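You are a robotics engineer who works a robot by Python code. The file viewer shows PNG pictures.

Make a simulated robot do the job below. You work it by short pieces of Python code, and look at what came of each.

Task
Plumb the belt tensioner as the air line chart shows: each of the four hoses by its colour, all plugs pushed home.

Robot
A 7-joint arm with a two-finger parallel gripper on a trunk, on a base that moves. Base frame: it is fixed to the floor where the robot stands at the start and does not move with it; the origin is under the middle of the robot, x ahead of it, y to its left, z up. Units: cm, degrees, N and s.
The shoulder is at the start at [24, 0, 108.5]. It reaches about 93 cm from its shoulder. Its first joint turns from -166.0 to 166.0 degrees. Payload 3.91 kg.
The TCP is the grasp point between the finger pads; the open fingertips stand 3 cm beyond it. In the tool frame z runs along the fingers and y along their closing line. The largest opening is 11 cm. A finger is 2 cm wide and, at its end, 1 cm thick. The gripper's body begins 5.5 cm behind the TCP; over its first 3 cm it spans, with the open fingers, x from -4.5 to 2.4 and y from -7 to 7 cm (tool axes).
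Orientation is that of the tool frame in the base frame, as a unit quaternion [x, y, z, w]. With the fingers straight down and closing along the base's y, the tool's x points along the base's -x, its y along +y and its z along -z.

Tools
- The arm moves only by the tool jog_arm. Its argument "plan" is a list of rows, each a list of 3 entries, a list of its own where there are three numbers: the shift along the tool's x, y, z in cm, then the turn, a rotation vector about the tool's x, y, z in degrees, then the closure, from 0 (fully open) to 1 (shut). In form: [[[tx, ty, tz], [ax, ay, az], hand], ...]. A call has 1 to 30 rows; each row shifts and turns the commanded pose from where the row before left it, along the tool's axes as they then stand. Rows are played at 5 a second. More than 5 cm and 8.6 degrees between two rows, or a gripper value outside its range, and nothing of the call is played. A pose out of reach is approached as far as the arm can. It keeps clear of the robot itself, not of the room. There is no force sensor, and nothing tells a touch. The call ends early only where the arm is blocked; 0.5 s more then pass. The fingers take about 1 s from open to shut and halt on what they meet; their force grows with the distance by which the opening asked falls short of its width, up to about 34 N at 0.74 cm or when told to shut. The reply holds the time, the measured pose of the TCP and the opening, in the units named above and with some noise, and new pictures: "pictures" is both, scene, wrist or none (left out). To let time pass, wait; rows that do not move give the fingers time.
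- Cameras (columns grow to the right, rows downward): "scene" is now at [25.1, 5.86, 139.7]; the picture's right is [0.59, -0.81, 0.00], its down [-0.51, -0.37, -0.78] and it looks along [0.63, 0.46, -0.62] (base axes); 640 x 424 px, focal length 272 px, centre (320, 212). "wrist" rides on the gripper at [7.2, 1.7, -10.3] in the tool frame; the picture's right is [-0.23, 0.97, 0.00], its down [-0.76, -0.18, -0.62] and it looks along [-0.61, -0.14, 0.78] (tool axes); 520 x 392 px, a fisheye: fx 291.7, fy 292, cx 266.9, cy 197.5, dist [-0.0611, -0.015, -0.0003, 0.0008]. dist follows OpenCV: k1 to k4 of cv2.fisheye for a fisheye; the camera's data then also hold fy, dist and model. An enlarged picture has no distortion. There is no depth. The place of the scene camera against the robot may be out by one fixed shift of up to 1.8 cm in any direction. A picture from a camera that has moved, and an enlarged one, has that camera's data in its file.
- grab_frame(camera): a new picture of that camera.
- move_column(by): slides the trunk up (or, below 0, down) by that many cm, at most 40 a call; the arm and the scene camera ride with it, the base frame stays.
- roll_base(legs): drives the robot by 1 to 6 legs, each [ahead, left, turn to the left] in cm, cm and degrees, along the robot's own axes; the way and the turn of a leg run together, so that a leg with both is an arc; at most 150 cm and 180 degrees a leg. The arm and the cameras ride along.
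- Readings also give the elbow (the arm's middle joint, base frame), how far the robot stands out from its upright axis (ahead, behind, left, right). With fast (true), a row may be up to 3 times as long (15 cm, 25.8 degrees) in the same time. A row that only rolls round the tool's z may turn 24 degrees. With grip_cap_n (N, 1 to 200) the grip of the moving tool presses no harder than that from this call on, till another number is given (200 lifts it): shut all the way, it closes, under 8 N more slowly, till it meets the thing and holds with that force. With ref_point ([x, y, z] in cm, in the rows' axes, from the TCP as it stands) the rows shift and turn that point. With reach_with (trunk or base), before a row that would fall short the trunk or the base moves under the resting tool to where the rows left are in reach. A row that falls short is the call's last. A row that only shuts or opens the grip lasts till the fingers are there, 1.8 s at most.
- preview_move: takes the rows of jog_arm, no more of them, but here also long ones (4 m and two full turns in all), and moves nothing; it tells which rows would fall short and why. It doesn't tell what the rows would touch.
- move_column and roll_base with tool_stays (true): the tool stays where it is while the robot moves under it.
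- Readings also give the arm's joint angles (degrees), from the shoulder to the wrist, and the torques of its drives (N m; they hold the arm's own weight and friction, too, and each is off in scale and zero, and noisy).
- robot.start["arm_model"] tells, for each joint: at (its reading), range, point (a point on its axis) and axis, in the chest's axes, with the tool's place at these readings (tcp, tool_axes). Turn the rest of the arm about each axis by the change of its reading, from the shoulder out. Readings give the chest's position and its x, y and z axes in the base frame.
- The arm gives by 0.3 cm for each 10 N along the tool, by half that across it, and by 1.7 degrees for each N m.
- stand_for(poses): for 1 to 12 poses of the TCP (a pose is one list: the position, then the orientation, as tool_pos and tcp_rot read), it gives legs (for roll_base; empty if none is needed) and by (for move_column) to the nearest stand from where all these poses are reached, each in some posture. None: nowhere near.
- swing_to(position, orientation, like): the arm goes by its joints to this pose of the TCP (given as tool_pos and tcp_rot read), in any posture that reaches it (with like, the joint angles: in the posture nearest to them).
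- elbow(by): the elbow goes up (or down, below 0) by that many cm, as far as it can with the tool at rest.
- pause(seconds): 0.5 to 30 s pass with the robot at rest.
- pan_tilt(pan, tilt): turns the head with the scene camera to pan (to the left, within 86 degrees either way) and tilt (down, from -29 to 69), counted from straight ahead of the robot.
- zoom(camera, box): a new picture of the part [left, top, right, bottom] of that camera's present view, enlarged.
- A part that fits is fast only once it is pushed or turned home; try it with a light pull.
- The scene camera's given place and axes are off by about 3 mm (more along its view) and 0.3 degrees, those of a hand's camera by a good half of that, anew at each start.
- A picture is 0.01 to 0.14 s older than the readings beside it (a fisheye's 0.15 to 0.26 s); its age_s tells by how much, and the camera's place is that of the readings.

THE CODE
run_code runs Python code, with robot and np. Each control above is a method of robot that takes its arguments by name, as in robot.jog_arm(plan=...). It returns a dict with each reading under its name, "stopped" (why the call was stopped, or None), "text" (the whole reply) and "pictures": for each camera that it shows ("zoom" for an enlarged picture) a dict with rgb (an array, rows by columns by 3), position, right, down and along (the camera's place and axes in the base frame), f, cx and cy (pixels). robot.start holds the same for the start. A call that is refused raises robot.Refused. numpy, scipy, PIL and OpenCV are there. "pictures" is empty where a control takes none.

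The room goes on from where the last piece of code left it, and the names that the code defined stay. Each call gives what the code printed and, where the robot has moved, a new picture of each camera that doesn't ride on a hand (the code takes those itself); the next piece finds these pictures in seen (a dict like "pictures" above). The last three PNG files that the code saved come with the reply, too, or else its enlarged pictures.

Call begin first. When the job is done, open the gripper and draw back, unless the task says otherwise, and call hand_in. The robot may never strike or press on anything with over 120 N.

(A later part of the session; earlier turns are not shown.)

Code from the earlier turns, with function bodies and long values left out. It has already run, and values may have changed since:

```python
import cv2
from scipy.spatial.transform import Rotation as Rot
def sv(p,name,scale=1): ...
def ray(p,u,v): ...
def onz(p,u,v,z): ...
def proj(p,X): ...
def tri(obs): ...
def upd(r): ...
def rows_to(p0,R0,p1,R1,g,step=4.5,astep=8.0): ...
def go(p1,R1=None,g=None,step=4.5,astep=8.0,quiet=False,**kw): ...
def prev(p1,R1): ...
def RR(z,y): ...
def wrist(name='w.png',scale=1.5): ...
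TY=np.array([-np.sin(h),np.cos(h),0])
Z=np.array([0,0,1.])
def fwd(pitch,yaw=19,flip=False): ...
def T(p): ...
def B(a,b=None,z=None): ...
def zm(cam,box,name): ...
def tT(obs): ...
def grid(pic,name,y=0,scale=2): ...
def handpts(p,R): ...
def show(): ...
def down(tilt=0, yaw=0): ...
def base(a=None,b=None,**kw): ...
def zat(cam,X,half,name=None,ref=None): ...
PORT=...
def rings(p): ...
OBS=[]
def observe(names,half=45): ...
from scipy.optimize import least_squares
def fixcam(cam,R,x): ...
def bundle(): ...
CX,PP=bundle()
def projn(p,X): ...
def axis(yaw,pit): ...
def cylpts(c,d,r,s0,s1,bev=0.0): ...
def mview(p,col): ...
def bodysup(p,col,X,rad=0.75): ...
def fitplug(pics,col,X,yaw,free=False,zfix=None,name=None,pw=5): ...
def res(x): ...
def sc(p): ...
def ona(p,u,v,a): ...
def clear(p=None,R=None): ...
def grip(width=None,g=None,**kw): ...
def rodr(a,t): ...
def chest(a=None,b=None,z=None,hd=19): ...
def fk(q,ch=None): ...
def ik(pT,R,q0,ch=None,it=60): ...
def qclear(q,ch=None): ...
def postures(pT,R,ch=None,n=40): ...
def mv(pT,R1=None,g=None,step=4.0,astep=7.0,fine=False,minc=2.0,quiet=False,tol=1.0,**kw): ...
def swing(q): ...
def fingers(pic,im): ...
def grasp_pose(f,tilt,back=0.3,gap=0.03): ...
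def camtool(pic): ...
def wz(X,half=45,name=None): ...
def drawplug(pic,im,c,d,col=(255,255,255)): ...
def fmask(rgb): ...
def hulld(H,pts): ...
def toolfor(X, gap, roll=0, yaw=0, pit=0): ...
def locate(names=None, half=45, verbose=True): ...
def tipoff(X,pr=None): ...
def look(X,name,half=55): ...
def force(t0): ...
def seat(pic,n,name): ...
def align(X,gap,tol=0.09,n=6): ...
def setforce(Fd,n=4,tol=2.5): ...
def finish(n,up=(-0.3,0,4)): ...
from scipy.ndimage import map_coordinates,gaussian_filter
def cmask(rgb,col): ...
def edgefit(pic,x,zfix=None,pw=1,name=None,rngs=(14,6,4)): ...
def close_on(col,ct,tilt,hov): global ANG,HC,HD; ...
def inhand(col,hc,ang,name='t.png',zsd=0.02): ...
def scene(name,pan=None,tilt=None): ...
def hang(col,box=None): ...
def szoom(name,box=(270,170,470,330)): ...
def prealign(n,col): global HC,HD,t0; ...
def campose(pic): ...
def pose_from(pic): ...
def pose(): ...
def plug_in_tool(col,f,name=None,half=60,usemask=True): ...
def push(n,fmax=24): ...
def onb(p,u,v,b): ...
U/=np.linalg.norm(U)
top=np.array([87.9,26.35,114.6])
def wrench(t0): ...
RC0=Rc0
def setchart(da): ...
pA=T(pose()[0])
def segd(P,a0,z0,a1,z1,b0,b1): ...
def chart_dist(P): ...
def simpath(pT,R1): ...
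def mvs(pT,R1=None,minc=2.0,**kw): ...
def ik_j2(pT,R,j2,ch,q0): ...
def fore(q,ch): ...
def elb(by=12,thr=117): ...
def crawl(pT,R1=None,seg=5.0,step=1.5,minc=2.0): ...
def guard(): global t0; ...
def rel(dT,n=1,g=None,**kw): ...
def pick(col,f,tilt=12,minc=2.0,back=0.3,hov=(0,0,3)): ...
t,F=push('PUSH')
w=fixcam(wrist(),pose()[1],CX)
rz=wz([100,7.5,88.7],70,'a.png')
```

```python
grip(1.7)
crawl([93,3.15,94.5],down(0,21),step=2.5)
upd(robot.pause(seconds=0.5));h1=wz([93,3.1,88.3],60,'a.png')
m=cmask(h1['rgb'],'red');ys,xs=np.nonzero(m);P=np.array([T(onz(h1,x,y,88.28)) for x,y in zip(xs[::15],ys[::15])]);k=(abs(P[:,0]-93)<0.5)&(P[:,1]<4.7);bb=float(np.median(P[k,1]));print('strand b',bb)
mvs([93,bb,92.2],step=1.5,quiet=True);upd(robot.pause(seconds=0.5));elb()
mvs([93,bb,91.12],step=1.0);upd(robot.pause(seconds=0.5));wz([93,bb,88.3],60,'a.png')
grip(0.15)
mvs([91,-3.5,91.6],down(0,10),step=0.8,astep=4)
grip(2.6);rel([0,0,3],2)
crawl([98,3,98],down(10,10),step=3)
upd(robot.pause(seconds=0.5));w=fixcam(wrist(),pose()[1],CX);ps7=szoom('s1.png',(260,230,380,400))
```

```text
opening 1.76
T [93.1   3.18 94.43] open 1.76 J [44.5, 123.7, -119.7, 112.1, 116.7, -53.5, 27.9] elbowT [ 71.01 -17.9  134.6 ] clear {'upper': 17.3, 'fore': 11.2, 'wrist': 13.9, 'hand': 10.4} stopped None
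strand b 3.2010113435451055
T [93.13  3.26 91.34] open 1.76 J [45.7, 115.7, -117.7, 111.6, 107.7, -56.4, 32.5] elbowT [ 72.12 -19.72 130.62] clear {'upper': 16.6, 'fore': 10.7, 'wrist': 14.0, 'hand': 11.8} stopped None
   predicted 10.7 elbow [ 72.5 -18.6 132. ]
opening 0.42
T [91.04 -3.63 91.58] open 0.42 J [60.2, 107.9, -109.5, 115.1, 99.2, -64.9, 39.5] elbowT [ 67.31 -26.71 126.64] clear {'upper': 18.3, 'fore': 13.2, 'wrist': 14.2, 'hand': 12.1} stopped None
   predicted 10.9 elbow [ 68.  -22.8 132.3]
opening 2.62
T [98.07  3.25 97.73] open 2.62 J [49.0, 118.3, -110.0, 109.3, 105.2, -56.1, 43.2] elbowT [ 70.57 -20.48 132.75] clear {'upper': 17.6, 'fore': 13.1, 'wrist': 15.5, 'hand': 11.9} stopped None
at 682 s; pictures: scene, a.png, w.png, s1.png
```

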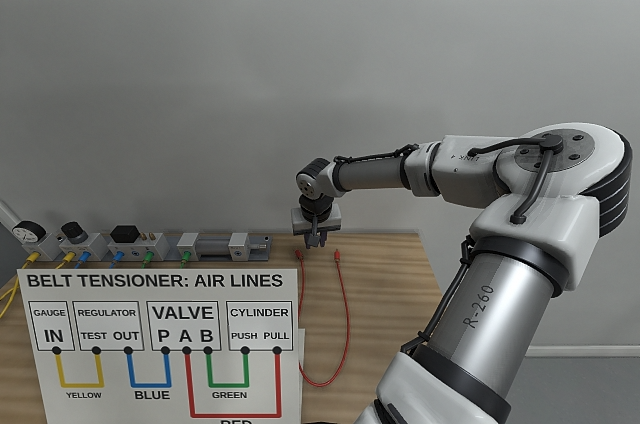

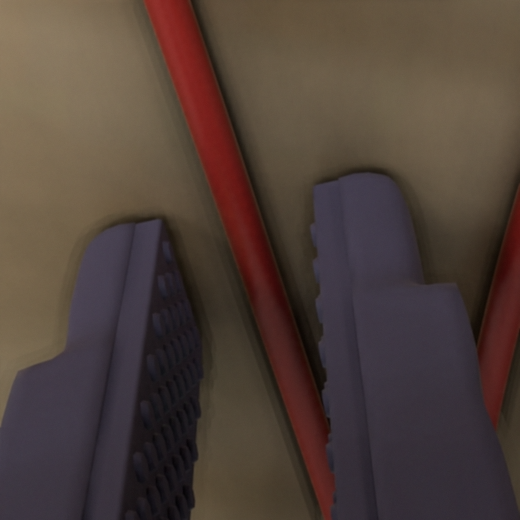

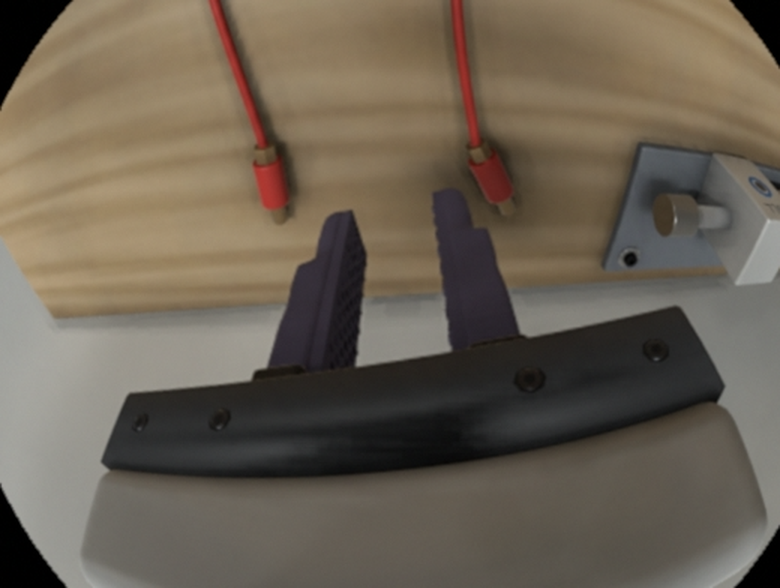

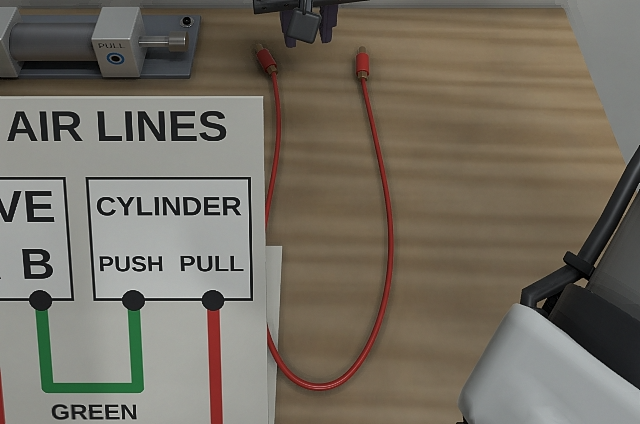

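```python
X=T(onz(w,491/1.5,178/1.5,88.75));print(X)
crawl([X[0]-0.5,X[1]-0.2,96],down(12,22),step=3)
f,ct,dt=plug_in_tool('red',np.r_[X,25,0],'a.png')
pick('red',f)
```

```text
[100.51   7.81  88.75]
T [99.82  7.59 96.23] open 2.62 J [42.5, 117.1, -113.1, 106.0, 105.4, -51.9, 33.7] elbowT [ 73.35 -18.03 131.56] clear {'upper': 15.8, 'fore': 12.3, 'wrist': 16.6, 'hand': 14.2} stopped None
red fit [100.52   7.96  88.75  26.25  -1.04] rms 0.011
edge fit [100.61   7.98  88.58  26.69   0.58] med 0.0
   in tool [0.61 0.06 7.63] yaw 4.6 ang 11.5
T [100.14   7.48  94.2 ] open 2.62 J [36.6, 122.5, -124.0, 105.2, 113.0, -42.3, 25.2] elbowT [ 73.76 -14.48 134.39] clear {'upper': 15.5, 'fore': 12.0, 'wrist': 17.0, 'hand': 15.5} stopped None
red fit [100.59   7.89  88.75  26.4   -1.81] rms 0.008
edge fit [100.69   7.93  88.55  26.96   4.82] med 0.001
   in tool [0.41 0.11 5.65] yaw -0.2 ang 7.0
red fit [100.53   7.86  88.75  25.99  -1.68] rms 0.009
edge fit [100.6    7.88  88.64  26.63   0.89] med 0.0
   in tool [ 0.12 -0.15  4.07] yaw -0.1 ang 11.2
T [99.88  7.63 91.23] open 2.59 J [38.4, 115.7, -121.6, 105.0, 103.9, -44.1, 30.1] elbowT [ 74.86 -16.29 130.65] clear {'upper': 14.7, 'fore': 11.4, 'wrist': 16.9, 'hand': 14.6} stopped None
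   predicted 11.4 elbow [ 74.9 -15.5 131.7]
red fit [100.45   7.91  88.75  26.34  -1.14] rms 0.008
edge fit [100.52   7.94  88.66  26.65   0.61] med 0.005
   in tool [-0.29  0.04  2.66] yaw -0.2 ang 11.7
opening 1.35
in hand [-0.25 -0.02  2.63] score 0.75
open 1.35
at 692 s; pictures: scene, a.png, g1.png, g2.png
```

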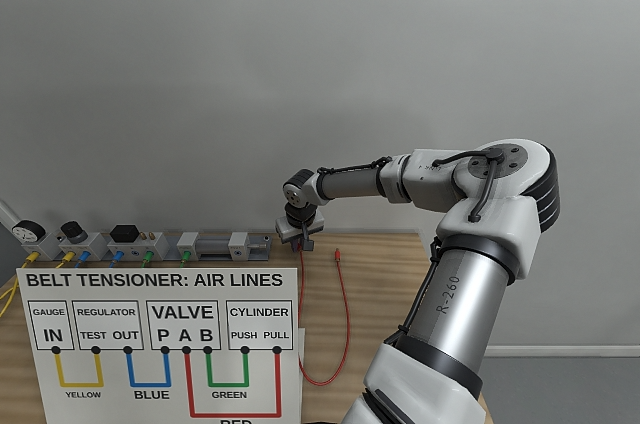

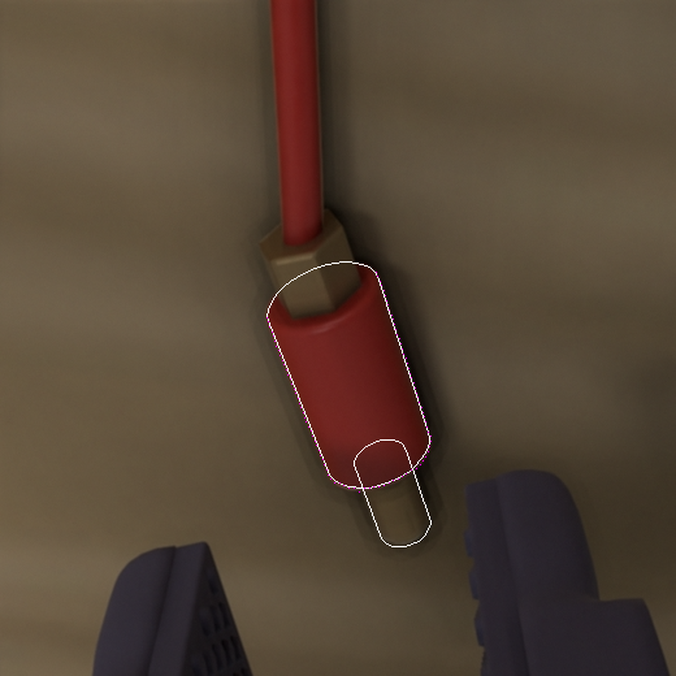

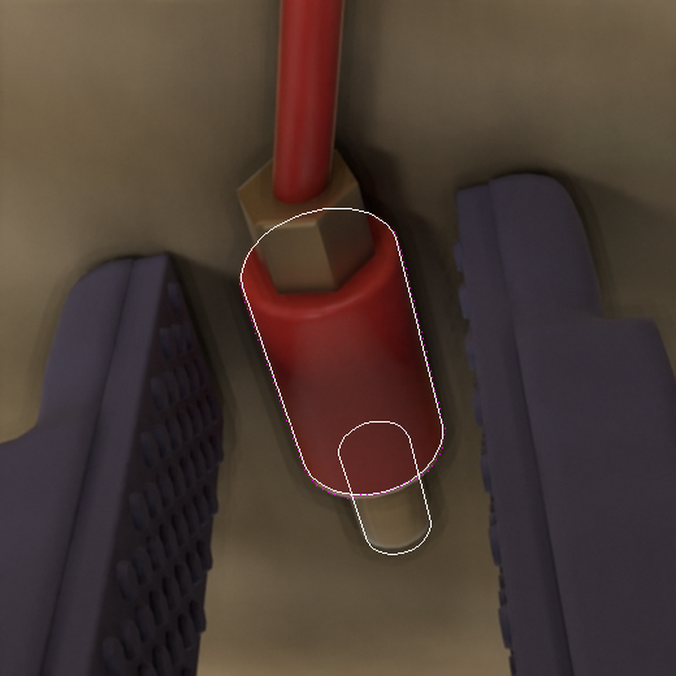

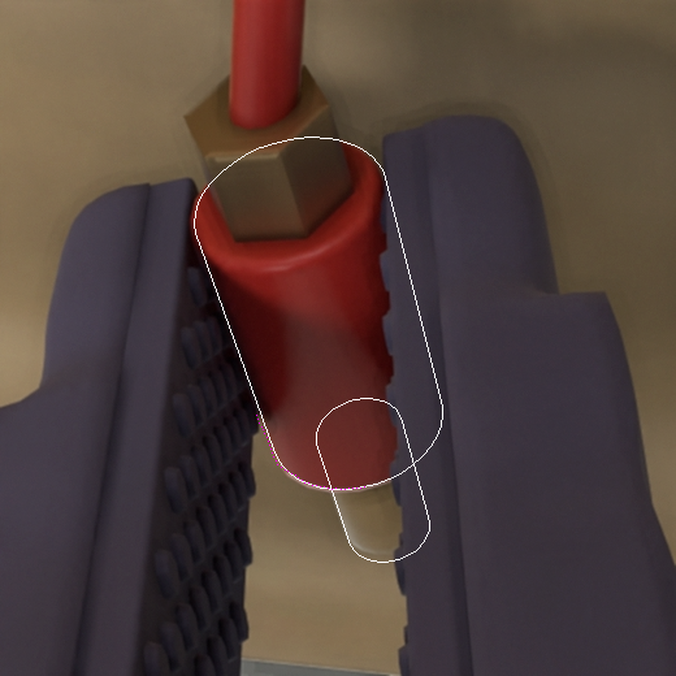

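```python
crawl([95,12,107],down(11,10),seg=7,step=2)
crawl([94,27,107],down(11,5),seg=7,step=2);szoom('s1.png',(200,200,380,400))
base(23,23);elb()
crawl([93,51.5,101],down(11,0),seg=5,step=2)
upd(robot.pause(seconds=0.5));w=fixcam(wrist(),pose()[1],CX)
```

```text
T [ 95.23  12.31 107.09] open 1.35 J [45.3, 119.7, -93.9, 111.4, 107.7, -69.5, 54.2] elbowT [ 71.73 -17.97 134.15] clear {'upper': 16.9, 'fore': 13.7, 'wrist': 14.0, 'hand': 8.0} stopped None
T [ 94.03  27.06 107.16] open 1.35 J [20.7, 123.7, -102.4, 101.8, 111.2, -69.2, 70.7] elbowT [ 76.36  -5.93 135.94] clear {'upper': 12.7, 'fore': 14.4, 'wrist': 13.0, 'hand': 7.2} stopped None
base [23.14 23.65  0.  ] 18.6
T [ 94.5   47.93 107.13] open 1.35 J [20.7, 123.6, -102.3, 101.8, 111.2, -69.3, 70.7] elbowT [ 76.93  15.48 135.78] clear {'upper': 10.6, 'fore': 14.6, 'wrist': 13.4, 'hand': 7.8} stopped None
T [ 92.94  51.37 101.15] open 1.35 J [11.5, 123.7, -112.8, 102.5, 109.5, -62.0, 81.4] elbowT [ 78.37  19.49 135.2 ] clear {'upper': 9.7, 'fore': 10.8, 'wrist': 11.1, 'hand': 7.3} stopped None
at 709 s; pictures: scene, s1.png, w.png
```

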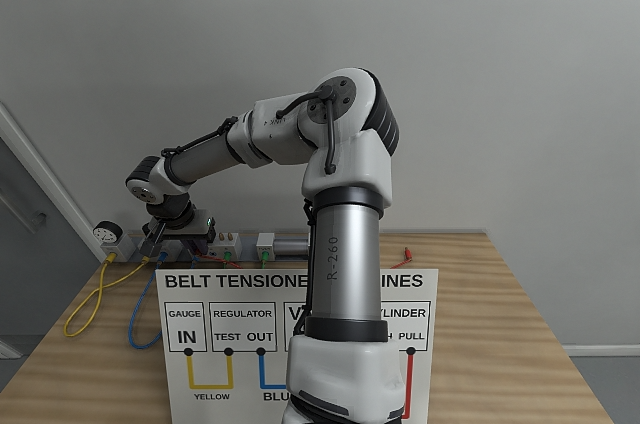

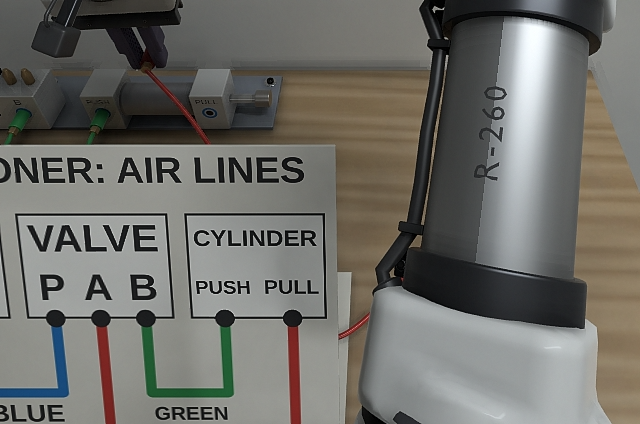

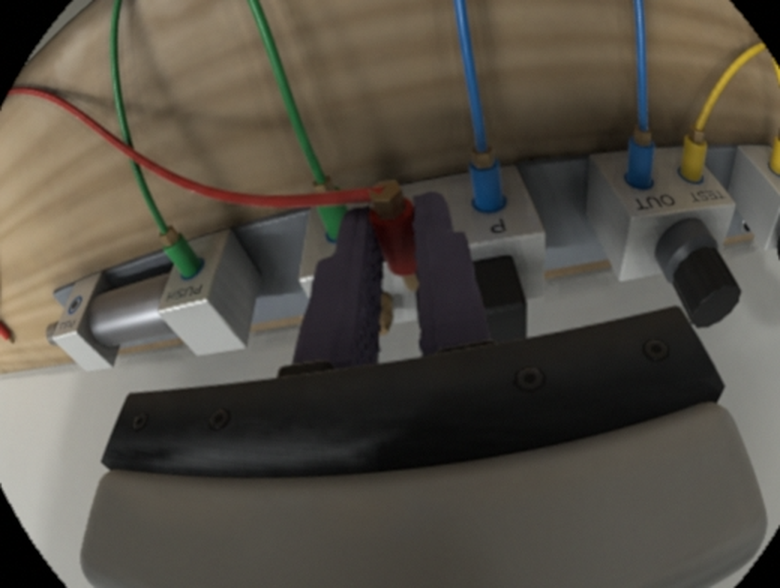

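```python
def ringpts(X,r,n=120):
    t=np.linspace(0,2*np.pi,n,endpoint=False)[:,None];return B(X)+r*(np.cos(t)*TY+np.sin(t)*Z)
rr=[]
for o in OBS[14:]:
    if o['n'] in('IN','TEST','OUT','P'):
        c=fixcam(o['cam'],o['R'],CX);e=cv2.fitEllipse(projn(c,ringpts(PORT[o['n']],1.0)).astype(np.float32));rr.append(np.sqrt((o['e'][0]+1)*(o['e'][1]+1)/(e[1][0]*e[1][1])))
RING=float(np.median(rr));print('ring radius',RING,np.std(rr))
def arcfit(q,n,name=None):
    im=q['rgb'].astype(float);m=gaussian_filter((((im[...,2]-im[...,0])/(im[...,2]+im[...,0]+20))>0.3).astype(float),1.0)
    Pn=projn(q,ringpts(PORT[n],RING));c=proj(q,B(PORT[n]));N=(Pn-c);N/=np.linalg.norm(N,axis=1)[:,None];k=N[:,0]<0.05;Pn,N=Pn[k],N[k]
    best=None
    for dx in range(-30,31,1):
        for dy in range(-30,31,1):
            Q=Pn+[dx,dy];s_=(map_coordinates(m,(Q-2.5*N).T[::-1],order=1)-map_coordinates(m,(Q+2.5*N).T[::-1],order=1))
            s_=np.clip(s_,0,1).mean()
            if best is None or s_>best[0]:best=(s_,dx,dy)
    s_,dx,dy=best
    if name:
        o=q['rgb'].copy();cv2.polylines(o,[(projn(q,ringpts(PORT[n],RING))+[dx,dy]).round().astype(np.int32)],True,(255,255,0),1);sv(o,name)
    return (c+[dx,dy],s_)
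TARGET=[None]
def locate(names=None,half=45,verbose=True):
    upd(robot.pause(seconds=0.5));ref=robot.grab_frame(camera='wrist')['pictures']['wrist'];p,R=pose();ob=[]
    for n in names or PORT:
        c=proj(ref,B(PORT[n]))
        if not(20<c[0]<500 and 15<c[1]<255):continue
        q=fixcam(zat('wrist',PORT[n],half,None,ref),R,CX);got=False
        for u,v,e,e2 in rings(q):
            if np.linalg.norm(proj(q,B(PORT[n]))-[u,v])<max(e)*0.5:ob.append((n,q,u,v));got=True
        if n==TARGET[0] and not got:
            (u,v),s_=arcfit(q,n,'arc.png')
            if s_>0.4:ob.append((n+'*',q,u,v))
    def res(x):
        Q=Rot.from_rotvec(np.radians(x[3:]));out=[]
        for n,q,u,v in ob:
            o,d=ray(q,u,v);o=p+x[:3]+Q.apply(o-p);d=Q.apply(d);X=B(PORT[n.strip('*')]);out+=list(((X-o)-d*((X-o)@d))/0.025)
        return np.r_[out,x[:3]/0.12,x[3:]/0.2]
    f=least_squares(res,np.zeros(6));x=f.x
    if verbose:print('rings',[o[0] for o in ob],'shift',T(x[:3]),'rot',T(x[3:]),'rms',round(float(np.sqrt(np.mean(f.fun[:-6]**2))*.025),3) if ob else None)
    return p+x[:3],Rot.from_rotvec(np.radians(x[3:]))*R
TARGET[0]='A'
tp,tR=toolfor(PORT['A'],2.0);crawl(tp,tR,seg=4)
w=wrist()
prealign('A','red');show()
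```

```text
ring radius 0.9384065301256127 0.004267218266335908
T [92.49 51.61 94.52] open 1.35 J [4.7, 123.8, -125.5, 104.1, 106.9, -50.5, 85.9] elbowT [ 78.72  23.22 134.84] clear {'upper': 9.5, 'fore': 7.8, 'wrist': 9.6, 'hand': 10.0} stopped None
in hand [-0.24 -0.03  2.63] score 0.92
rings ['A*', 'PULL'] shift [-0.14  0.13 -0.06] rot [-0.01  0.03 -0.1 ] rms 0.004
tip - port [-2.2   0.13  0.03] axis [ 1. -0.  0.] read [92.51 51.6  94.51]
tip - port [-0.51 -0.04 -0.09] axis [ 1. -0. -0.] read [94.17 51.29 94.32]
tip - port [-0.53 -0.04 -0.09] axis [ 1. -0. -0.] read [94.17 51.29 94.32]
torq [0.31, 19.03, 8.06, -1.43, -0.24, 0.07, 0.06] open 1.35
T [94.17 51.29 94.32] open 1.35 J [6.4, 120.4, -123.1, 101.1, 105.1, -53.4, 84.0] elbowT [ 79.84  21.99 132.98] clear {'upper': 8.1, 'fore': 8.8, 'wrist': 11.3, 'hand': 11.4} stopped None
at 715 s; pictures: scene, g2.png, arc.png, k1.png
```

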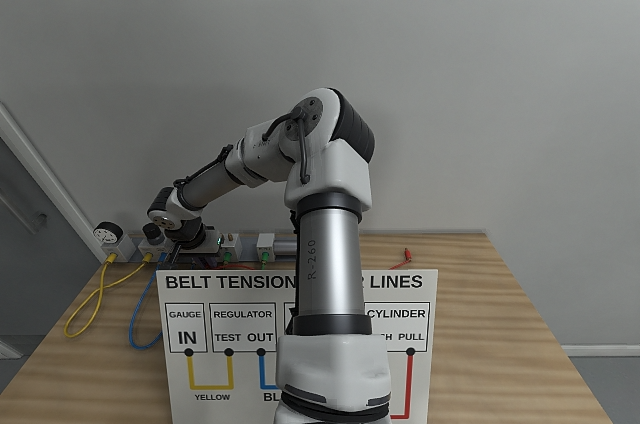

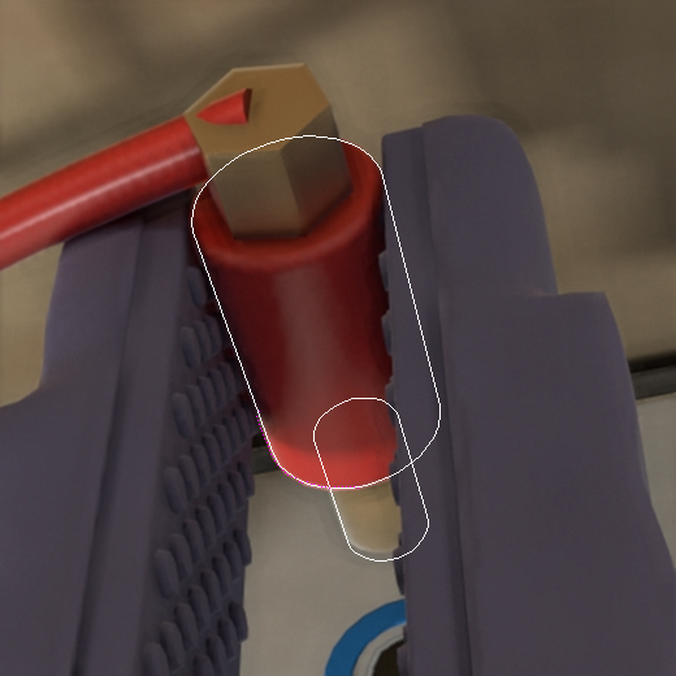

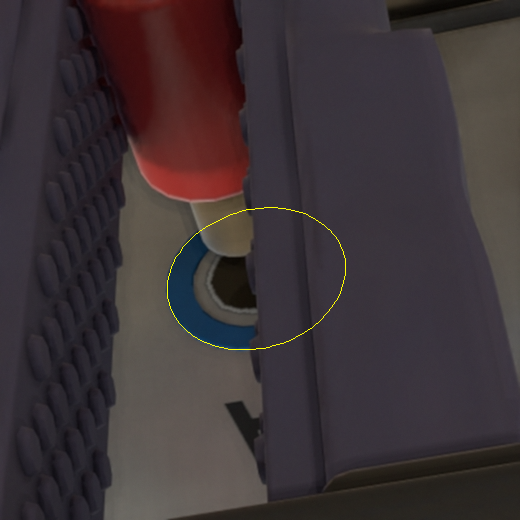

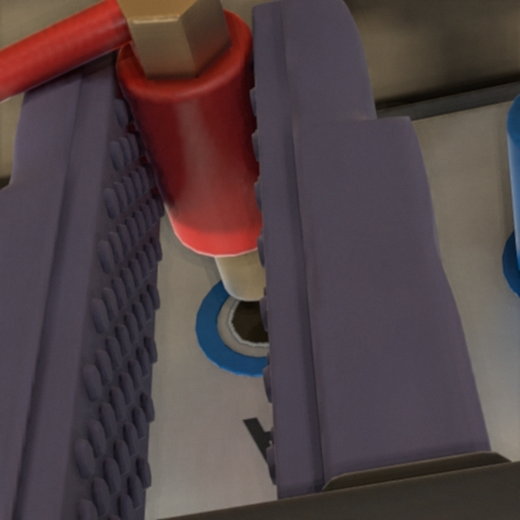

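```python
t,F=push('A');show();w=wrist()
```

```text
0 tip [-0.05 -0.01 -0.07] F [-0.41 -0.25  1.28] 1.35
1 tip [ 0.29 -0.02  0.  ] F [ 1.3   0.06 -0.16] 1.35
2 tip [ 0.73 -0.03 -0.09] F [3.3  0.87 0.2 ] 1.35
3 tip [ 0.91 -0.03 -0.08] F [ 6.29  1.42 -0.48] 1.35
4 tip [ 1.13 -0.04 -0.15] F [11.96  2.45  0.91] 1.35
5 tip [ 1.46 -0.07 -0.13] F [10.88  2.47  0.67] 1.35
6 tip [ 1.49 -0.21 -0.07] F [17.95  3.35  0.38] 1.35
elbow raised {'upper': np.float64(7.2), 'fore': np.float64(9.9), 'wrist': np.float64(13.6), 'hand': np.float64(13.0)}
7 tip [ 1.56 -0.15 -0.12] F [24.72  4.23  3.06] 1.35
tip - port [ 1.56 -0.16 -0.12] axis [ 1.    0.   -0.02] read [96.29 51.56 94.41]
torq [5.32, 25.77, 7.26, -12.09, -4.62, 2.07, -0.07] open 1.35
T [96.29 51.56 94.41] open 1.35 J [6.7, 117.2, -121.5, 95.6, 106.6, -56.9, 78.8] elbowT [ 80.46  21.61 131.04] clear {'upper': 6.8, 'fore': 9.8, 'wrist': 13.8, 'hand': 13.1} stopped None
at 725 s; pictures: scene, arc.png, k3.png, w.png
```

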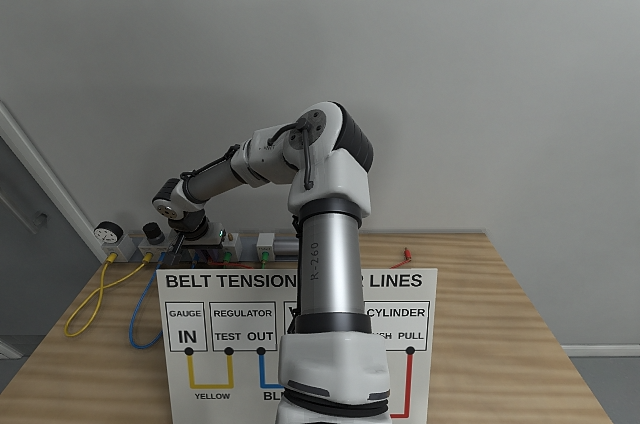

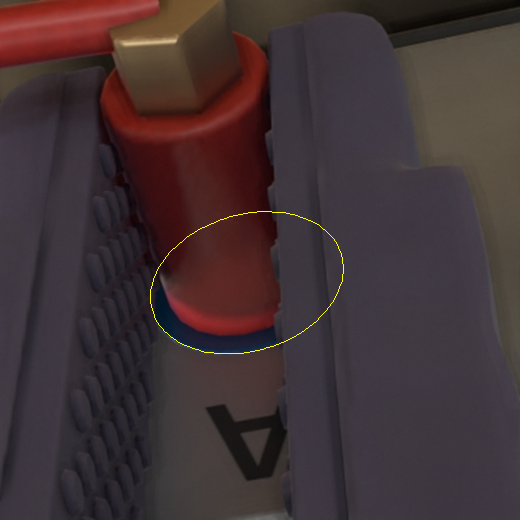

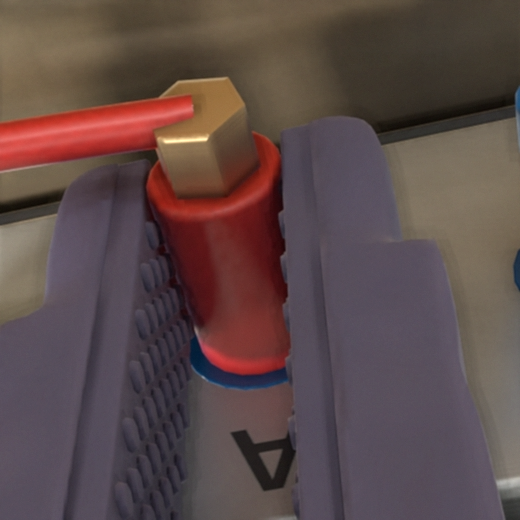

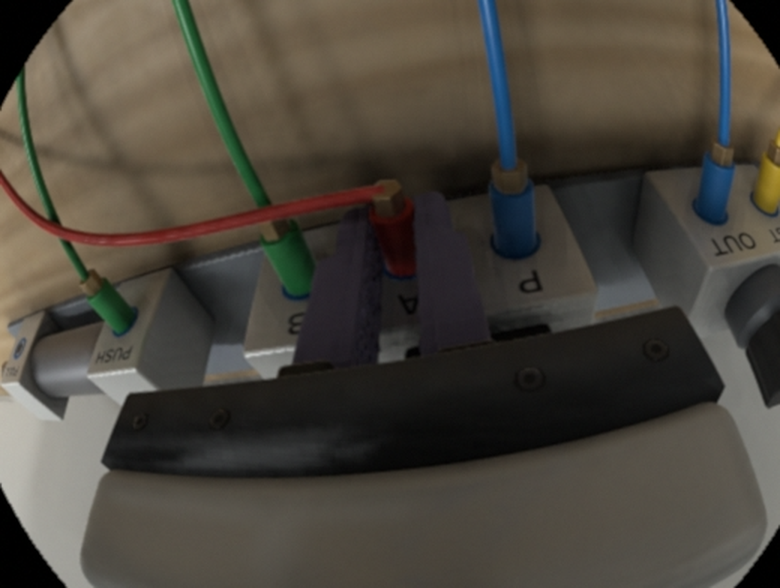

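```python
k2=finish('A',(0,0,4.5));TARGET[0]=None
crawl([96,44,112],down(8,0),seg=7,step=3)
base(23,2);elb()
crawl([97,1,99],down(10,-20),seg=7,step=3)
upd(robot.pause(seconds=0.5));w=fixcam(wrist(),pose()[1],CX)
```

```text
tip - port [ 1.48 -0.04 -0.1 ] axis [ 1.   -0.    0.01] read [96.24 51.3  94.37]
torq [-1.53, 18.66, 9.63, 2.64, 1.16, 0.07, -0.02] open 1.35
pull [-6.88  1.05  4.74]
rest [1.41 2.58 3.46]
opening 2.63
T [96.22 51.25 98.88] open 2.63 J [13.4, 111.6, -106.3, 97.3, 98.2, -69.7, 81.2] elbowT [ 81.18  18.05 128.76] clear {'upper': 5.1, 'fore': 10.3, 'wrist': 13.6, 'hand': 10.8} stopped None
T [ 96.21  44.19 112.09] open 2.63 J [26.7, 117.9, -90.9, 97.1, 109.8, -82.7, 69.4] elbowT [ 77.34  11.34 133.17] clear {'upper': 9.0, 'fore': 14.2, 'wrist': 16.8, 'hand': 11.3} stopped None
base [22.84  1.18  0.  ] 18.6
T [ 95.92  22.2  112.05] open 2.63 J [26.7, 117.9, -91.0, 97.2, 109.8, -82.7, 69.4] elbowT [ 77.05 -10.31 133.21] clear {'upper': 12.9, 'fore': 15.8, 'wrist': 16.6, 'hand': 11.1} stopped None
T [97.22  0.79 99.09] open 2.63 J [48.3, 123.6, -111.8, 110.9, 106.3, -57.3, 74.0] elbowT [ 69.93 -19.89 135.49] clear {'upper': 18.3, 'fore': 13.4, 'wrist': 15.2, 'hand': 11.6} stopped None
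at 748 s; pictures: scene, k1.png, k2.png, w.png
```

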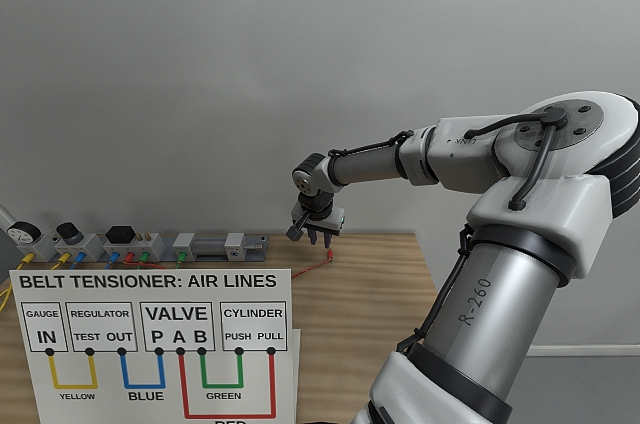

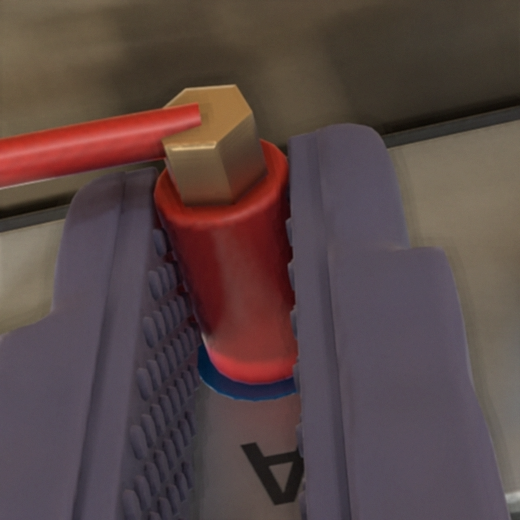

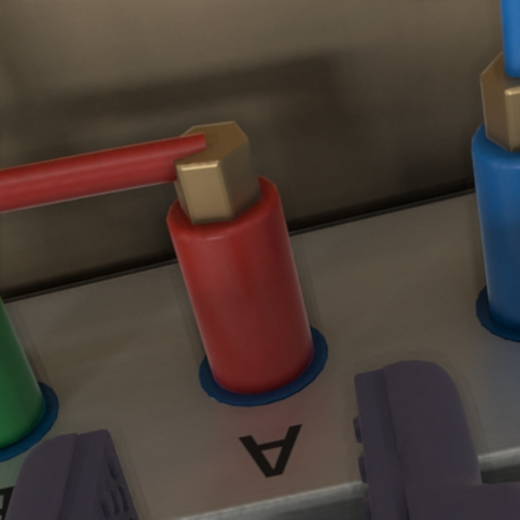

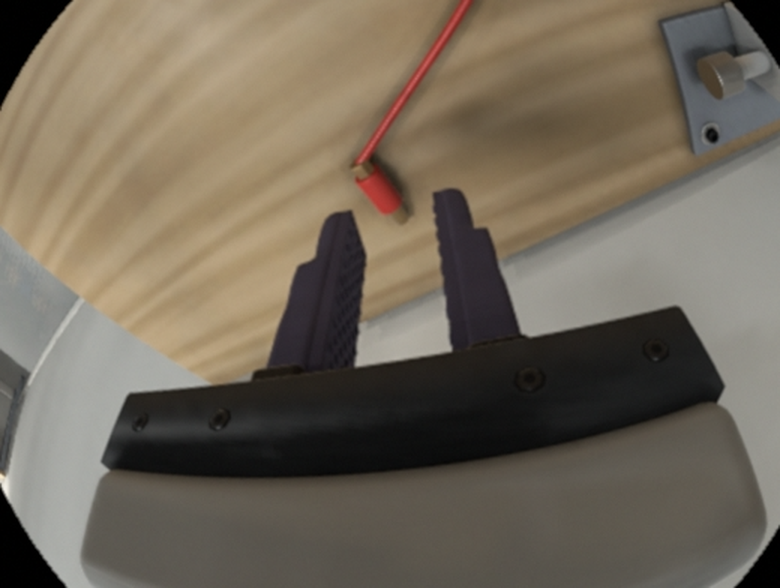

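```python
X=T(onz(w,379/1.5,190/1.5,88.75));print(X)
crawl([X[0]-0.3,X[1],96],down(12,0),step=3)
f,ct,dt=plug_in_tool('red',np.r_[X,0,0],'a.png')
pick('red',f)
```

```text
[100.33  -1.9   88.75]
T [100.28  -1.84  95.98] open 2.63 J [46.5, 123.3, -120.6, 106.0, 109.6, -47.0, 46.6] elbowT [ 70.47 -19.37 134.87] clear {'upper': 17.9, 'fore': 15.3, 'wrist': 18.0, 'hand': 15.3} stopped None
red fit [100.33  -2.04  88.75  -2.31  -0.87] rms 0.008
edge fit [100.4   -2.05  88.6   -2.4    0.23] med 0.001
   in tool [ 1.25 -0.1   7.42] yaw -2.4 ang 11.4
T [99.66 -1.96 93.87] open 2.63 J [46.9, 120.9, -121.0, 107.4, 104.2, -46.4, 52.4] elbowT [ 71.11 -20.29 133.31] clear {'upper': 17.7, 'fore': 14.6, 'wrist': 17.2, 'hand': 15.9} stopped None
red fit [100.3   -1.97  88.75  -1.65  -0.09] rms 0.007
edge fit [100.32  -1.99  88.69  -2.19  -0.03] med 0.001
   in tool [0.38 0.09 5.4 ] yaw -0.1 ang 12.2
red fit [100.32  -1.99  88.75  -1.7    0.12] rms 0.008
edge fit [100.31  -2.    88.73  -2.25  -0.21] med 0.001
   in tool [ 0.09 -0.01  4.01] yaw 0.2 ang 12.0
T [99.62 -1.73 91.08] open 2.63 J [48.4, 113.6, -117.9, 107.1, 95.3, -50.6, 56.6] elbowT [ 71.65 -22.29 129.37] clear {'upper': 17.3, 'fore': 14.3, 'wrist': 17.2, 'hand': 16.6} stopped None
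   predicted 14.3 elbow [ 71.8 -21.2 130.8]
red fit [100.16  -1.84  88.75  -2.12  -3.04] rms 0.013
edge fit [100.26  -1.87  88.59  -2.27  -0.14] med 0.001
   in tool [-0.22 -0.05  2.59] yaw -0.0 ang 12.5
opening 1.36
in hand [-0.23 -0.01  2.59] score 0.79
open 1.36
at 758 s; pictures: scene, a.png, g1.png, g2.png
```

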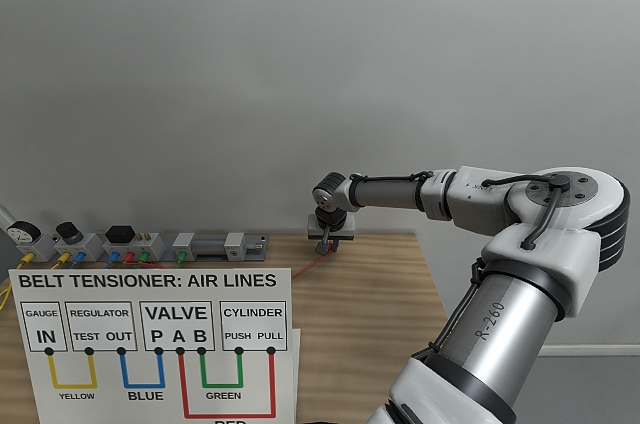

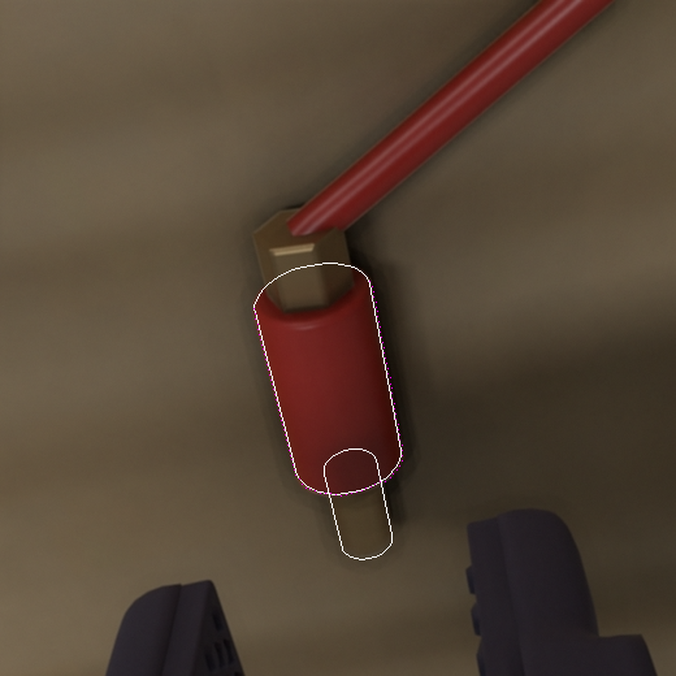

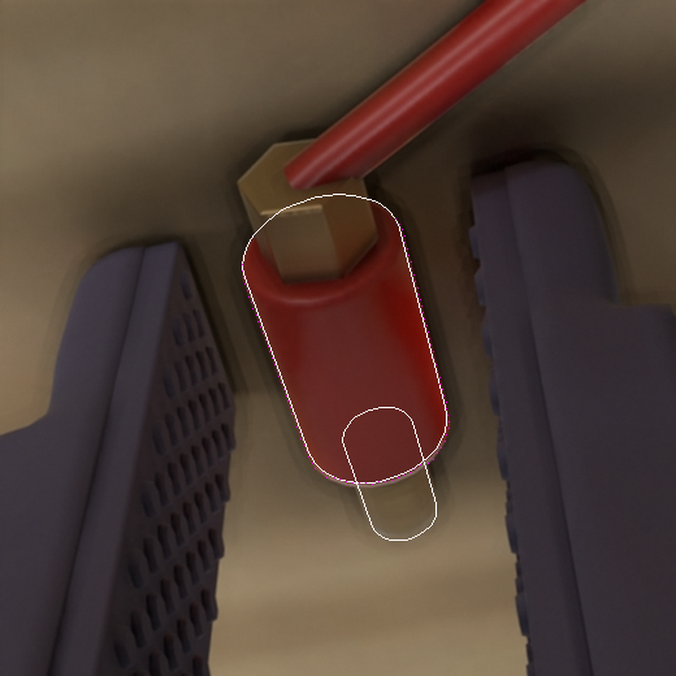

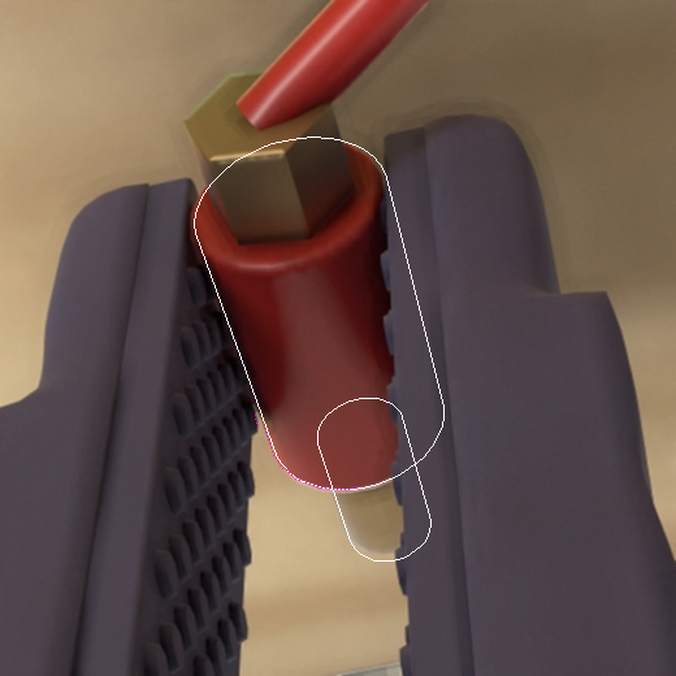

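```python
crawl([93.5,4,99],down(11.5,0),seg=6,step=2)
crawl([92.5,24,98],down(11.5,0),seg=6,step=2)
PORT['PULL']=[98.1,24.15,91.94];TARGET[0]='PULL'
tp,tR=toolfor(PORT['PULL'],2.0);crawl(tp,tR,seg=4)
w=wrist()
prealign('PULL','red');show();sv(w,'w.png',1.5)
```

```text
T [93.72  4.15 98.85] open 1.36 J [50.8, 123.5, -108.0, 119.3, 102.1, -54.2, 62.2] elbowT [ 68.8  -20.57 135.48] clear {'upper': 18.6, 'fore': 9.8, 'wrist': 10.7, 'hand': 7.9} stopped None
T [92.54 23.83 97.98] open 1.36 J [18.7, 123.6, -114.8, 109.9, 104.3, -56.4, 82.2] elbowT [ 77.15  -5.98 135.29] clear {'upper': 12.4, 'fore': 8.8, 'wrist': 9.6, 'hand': 7.3} stopped None
T [92.8  24.36 94.42] open 1.36 J [18.1, 117.1, -114.7, 109.6, 96.4, -58.1, 86.4] elbowT [ 79.26  -6.45 131.8 ] clear {'upper': 10.4, 'fore': 7.4, 'wrist': 9.1, 'hand': 6.3} stopped None
in hand [-0.21 -0.02  2.59] score 0.98
rings ['PULL*'] shift [-0.01  0.25 -0.06] rot [0.03 0.02 0.07] rms 0.006
tip - port [-2.04  0.3   0.05] axis [ 1.  0. -0.] read [92.63 24.28 94.46]
tip - port [-0.57 -0.02 -0.  ] axis [ 1. -0.  0.] read [94.12 24.03 94.43]
tip - port [-0.56 -0.02 -0.  ] axis [ 1. -0.  0.] read [94.13 24.01 94.43]
torq [0.56, 18.3, 9.09, -0.49, -0.22, 0.06, 0.04] open 1.36
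T [94.13 24.01 94.43] open 1.36 J [19.5, 113.5, -112.4, 107.2, 94.5, -61.2, 84.6] elbowT [ 79.88  -7.27 129.54] clear {'upper': 9.6, 'fore': 7.9, 'wrist': 10.5, 'hand': 7.7} stopped None
at 773 s; pictures: scene, arc.png, k1.png, w.png
```

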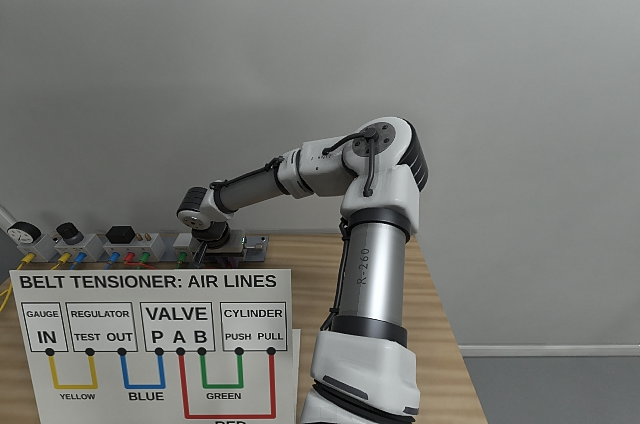

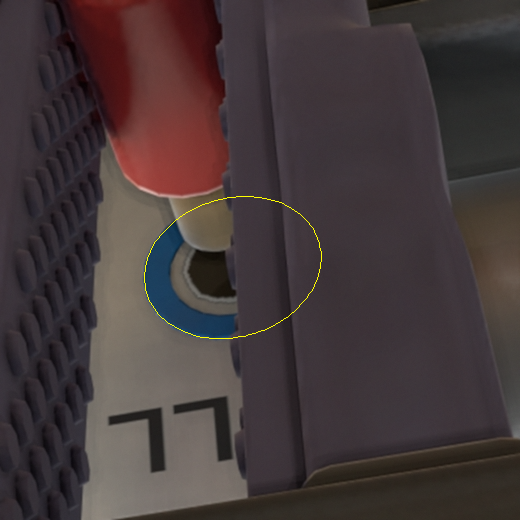

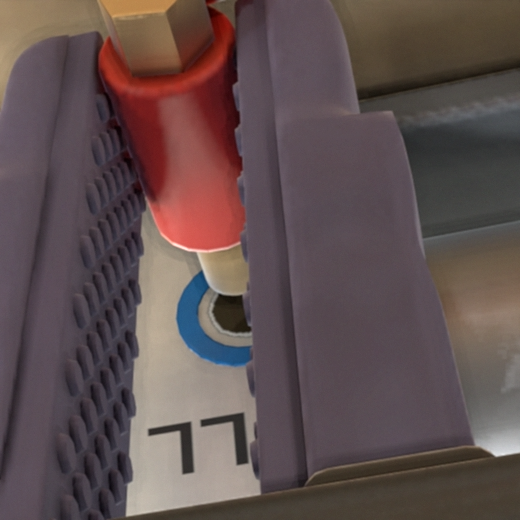

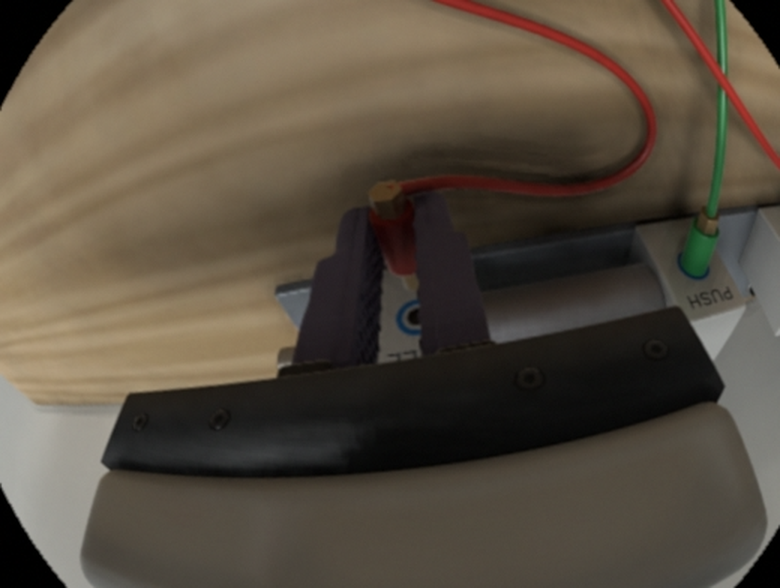

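```python
PORT['PULL'][1]=23.97
t,F=push('PULL');show()
if t[0]>1.25: k2=finish('PULL',(0,0,4.5))
```

```text
0 tip [-0.09 -0.02  0.04] F [-0.46  0.43 -0.11] 1.36
1 tip [ 0.3  -0.01  0.02] F [1.33 0.62 0.32] 1.36
2 tip [ 0.77 -0.14 -0.06] F [3.56 0.45 0.52] 1.36
3 tip [ 0.82 -0.05  0.04] F [8.1  1.35 0.11] 1.36
4 tip [ 1.06 -0.15  0.13] F [13.88  3.87 -1.89] 1.36
5 tip [ 1.44 -0.13 -0.05] F [11.59  2.02 -0.94] 1.36
6 tip [ 1.48 -0.09 -0.02] F [18.91  2.5  -1.43] 1.36
7 tip [ 1.37 -0.15  0.  ] F [25.53  4.21 -2.29] 1.36
tip - port [ 1.37 -0.16  0.  ] axis [ 1.   -0.   -0.02] read [96.19 23.8  94.58]
torq [4.86, 22.97, 10.06, -10.26, -5.3, 2.04, -0.06] open 1.36
T [96.19 23.8  94.58] open 1.36 J [19.8, 108.6, -109.3, 101.8, 94.0, -65.9, 79.8] elbowT [ 80.69  -7.93 127.1 ] clear {'upper': 8.7, 'fore': 8.5, 'wrist': 13.0, 'hand': 10.0} stopped None
tip - port [ 1.43 -0.1   0.01] axis [ 1.   -0.    0.01] read [96.2  23.95 94.51]
torq [0.04, 17.15, 9.03, 3.01, 1.03, -0.42, 0.06] open 1.36
pull [-6.57 -0.9   0.6 ]
rest [ 2.82  0.2  -0.18]
opening 2.55
T [96.36 23.97 99.04] open 2.55 J [22.6, 108.6, -101.6, 103.0, 93.8, -72.4, 79.4] elbowT [ 80.08  -9.23 127.46] clear {'upper': 9.5, 'fore': 9.4, 'wrist': 13.2, 'hand': 10.0} stopped None
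at 790 s; pictures: scene, arc.png, k1.png, k2.png
```

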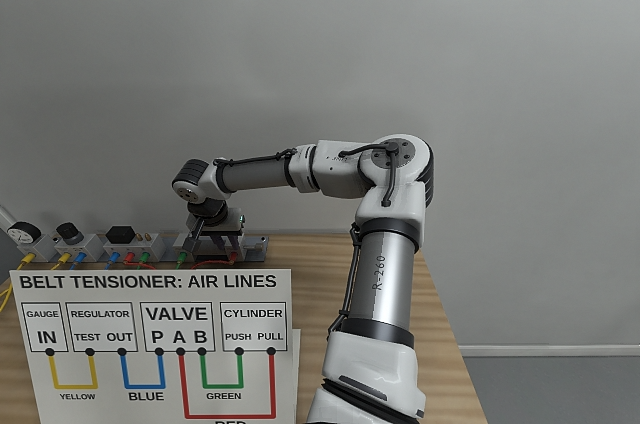

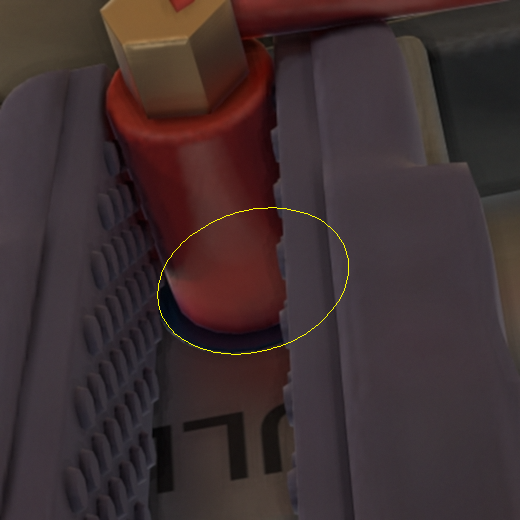

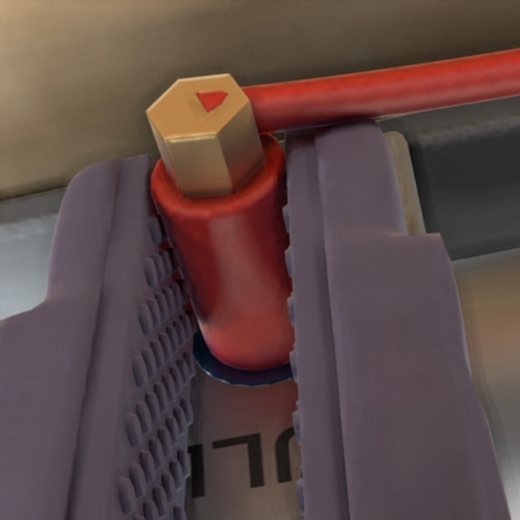

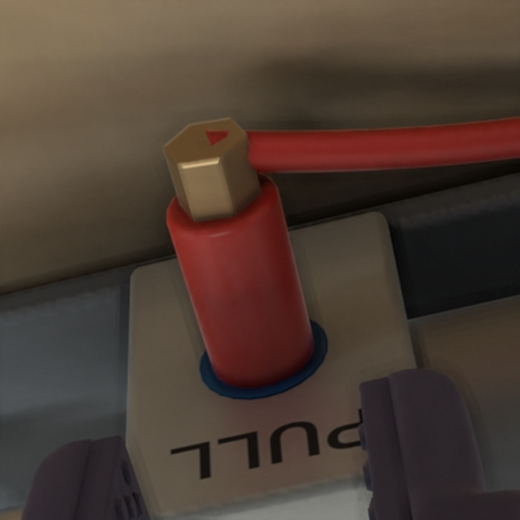

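```python
TARGET[0]=None
crawl([96,24,114],down(5,0),seg=8,step=3)
crawl([91,18,124],down(0,45),seg=8,step=3)
base(23,26,tool_stays=False);elb()
crawl([88,28,124],down(-8,80),seg=8,step=3)
grip(g=0)
w=fixcam(wrist(),pose()[1],CX);ov=wz([86,30,88],130,'a.png')
```

```text
T [ 96.    24.03 113.91] open 2.55 J [22.5, 123.4, -95.9, 91.6, 118.9, -81.7, 65.3] elbowT [ 76.5   -7.57 135.91] clear {'upper': 13.3, 'fore': 17.8, 'wrist': 17.8, 'hand': 12.9} stopped None
T [ 91.25  17.91 123.94] open 2.55 J [32.2, 117.9, -73.1, 92.5, 119.8, -103.3, 22.7] elbowT [ 75.17 -12.91 134.4 ] clear {'upper': 14.7, 'fore': 20.5, 'wrist': 20.9, 'hand': 16.3} stopped None
base [23.35 26.17  0.  ] 19.0
T [ 91.35  42.81 123.9 ] open 2.55 J [32.2, 117.9, -73.2, 92.5, 119.8, -103.3, 22.8] elbowT [ 75.44  11.94 134.17] clear {'upper': 10.2, 'fore': 15.1, 'wrist': 21.0, 'hand': 16.4} stopped None
T [ 87.97  28.13 123.93] open 2.55 J [56.1, 123.7, -70.9, 103.9, 124.2, -104.7, -24.8] elbowT [ 66.35   3.14 137.32] clear {'upper': 15.6, 'fore': 19.7, 'wrist': 18.9, 'hand': 13.5} stopped None
opening 10.96
at 808 s; pictures: scene, w.png, a.png
```

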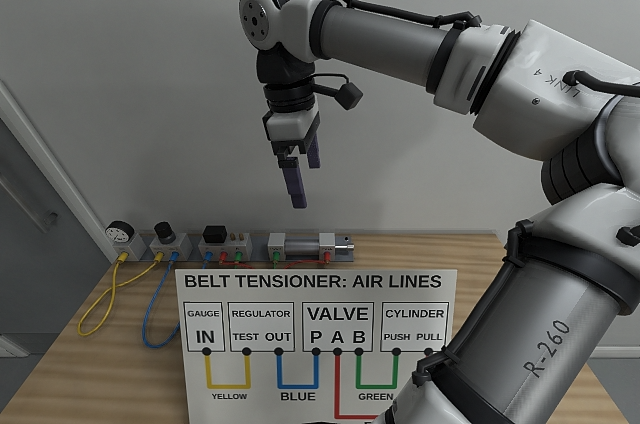

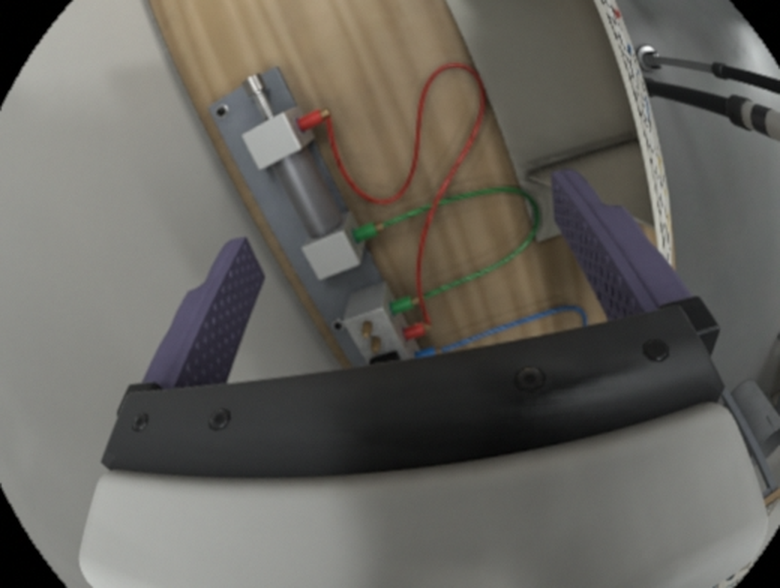

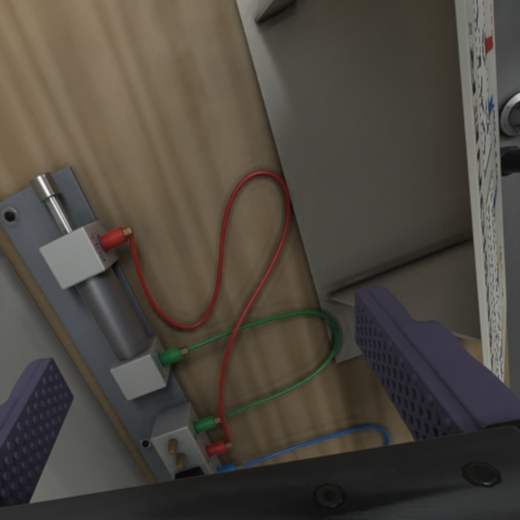

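```python
grip(4.0)
crawl(pA+8*U,RC0,seg=6,step=2,minc=1.5)
upd(robot.pause(seconds=0.6));cz=wz(top-[13,0,0],110)
im=cz['rgb'].copy()
cv2.polylines(im,[projn(cz,np.array([B(top+[-13.1,b_,0]) for b_ in (-8,0,20)])).round().astype(np.int32)],False,(255,0,0),1);fingers(cz,im);sv(im,'a.png',1.4)
```

```text
opening 4.04
T [ 78.19  26.24 120.23] open 4.04 J [64.4, 123.3, -77.1, 111.4, 149.0, -107.1, -37.2] elbowT [ 63.06   0.38 136.92] clear {'upper': 16.9, 'fore': 18.3, 'wrist': 12.0, 'hand': 3.6} stopped None
at 815 s; pictures: scene, a.png
```

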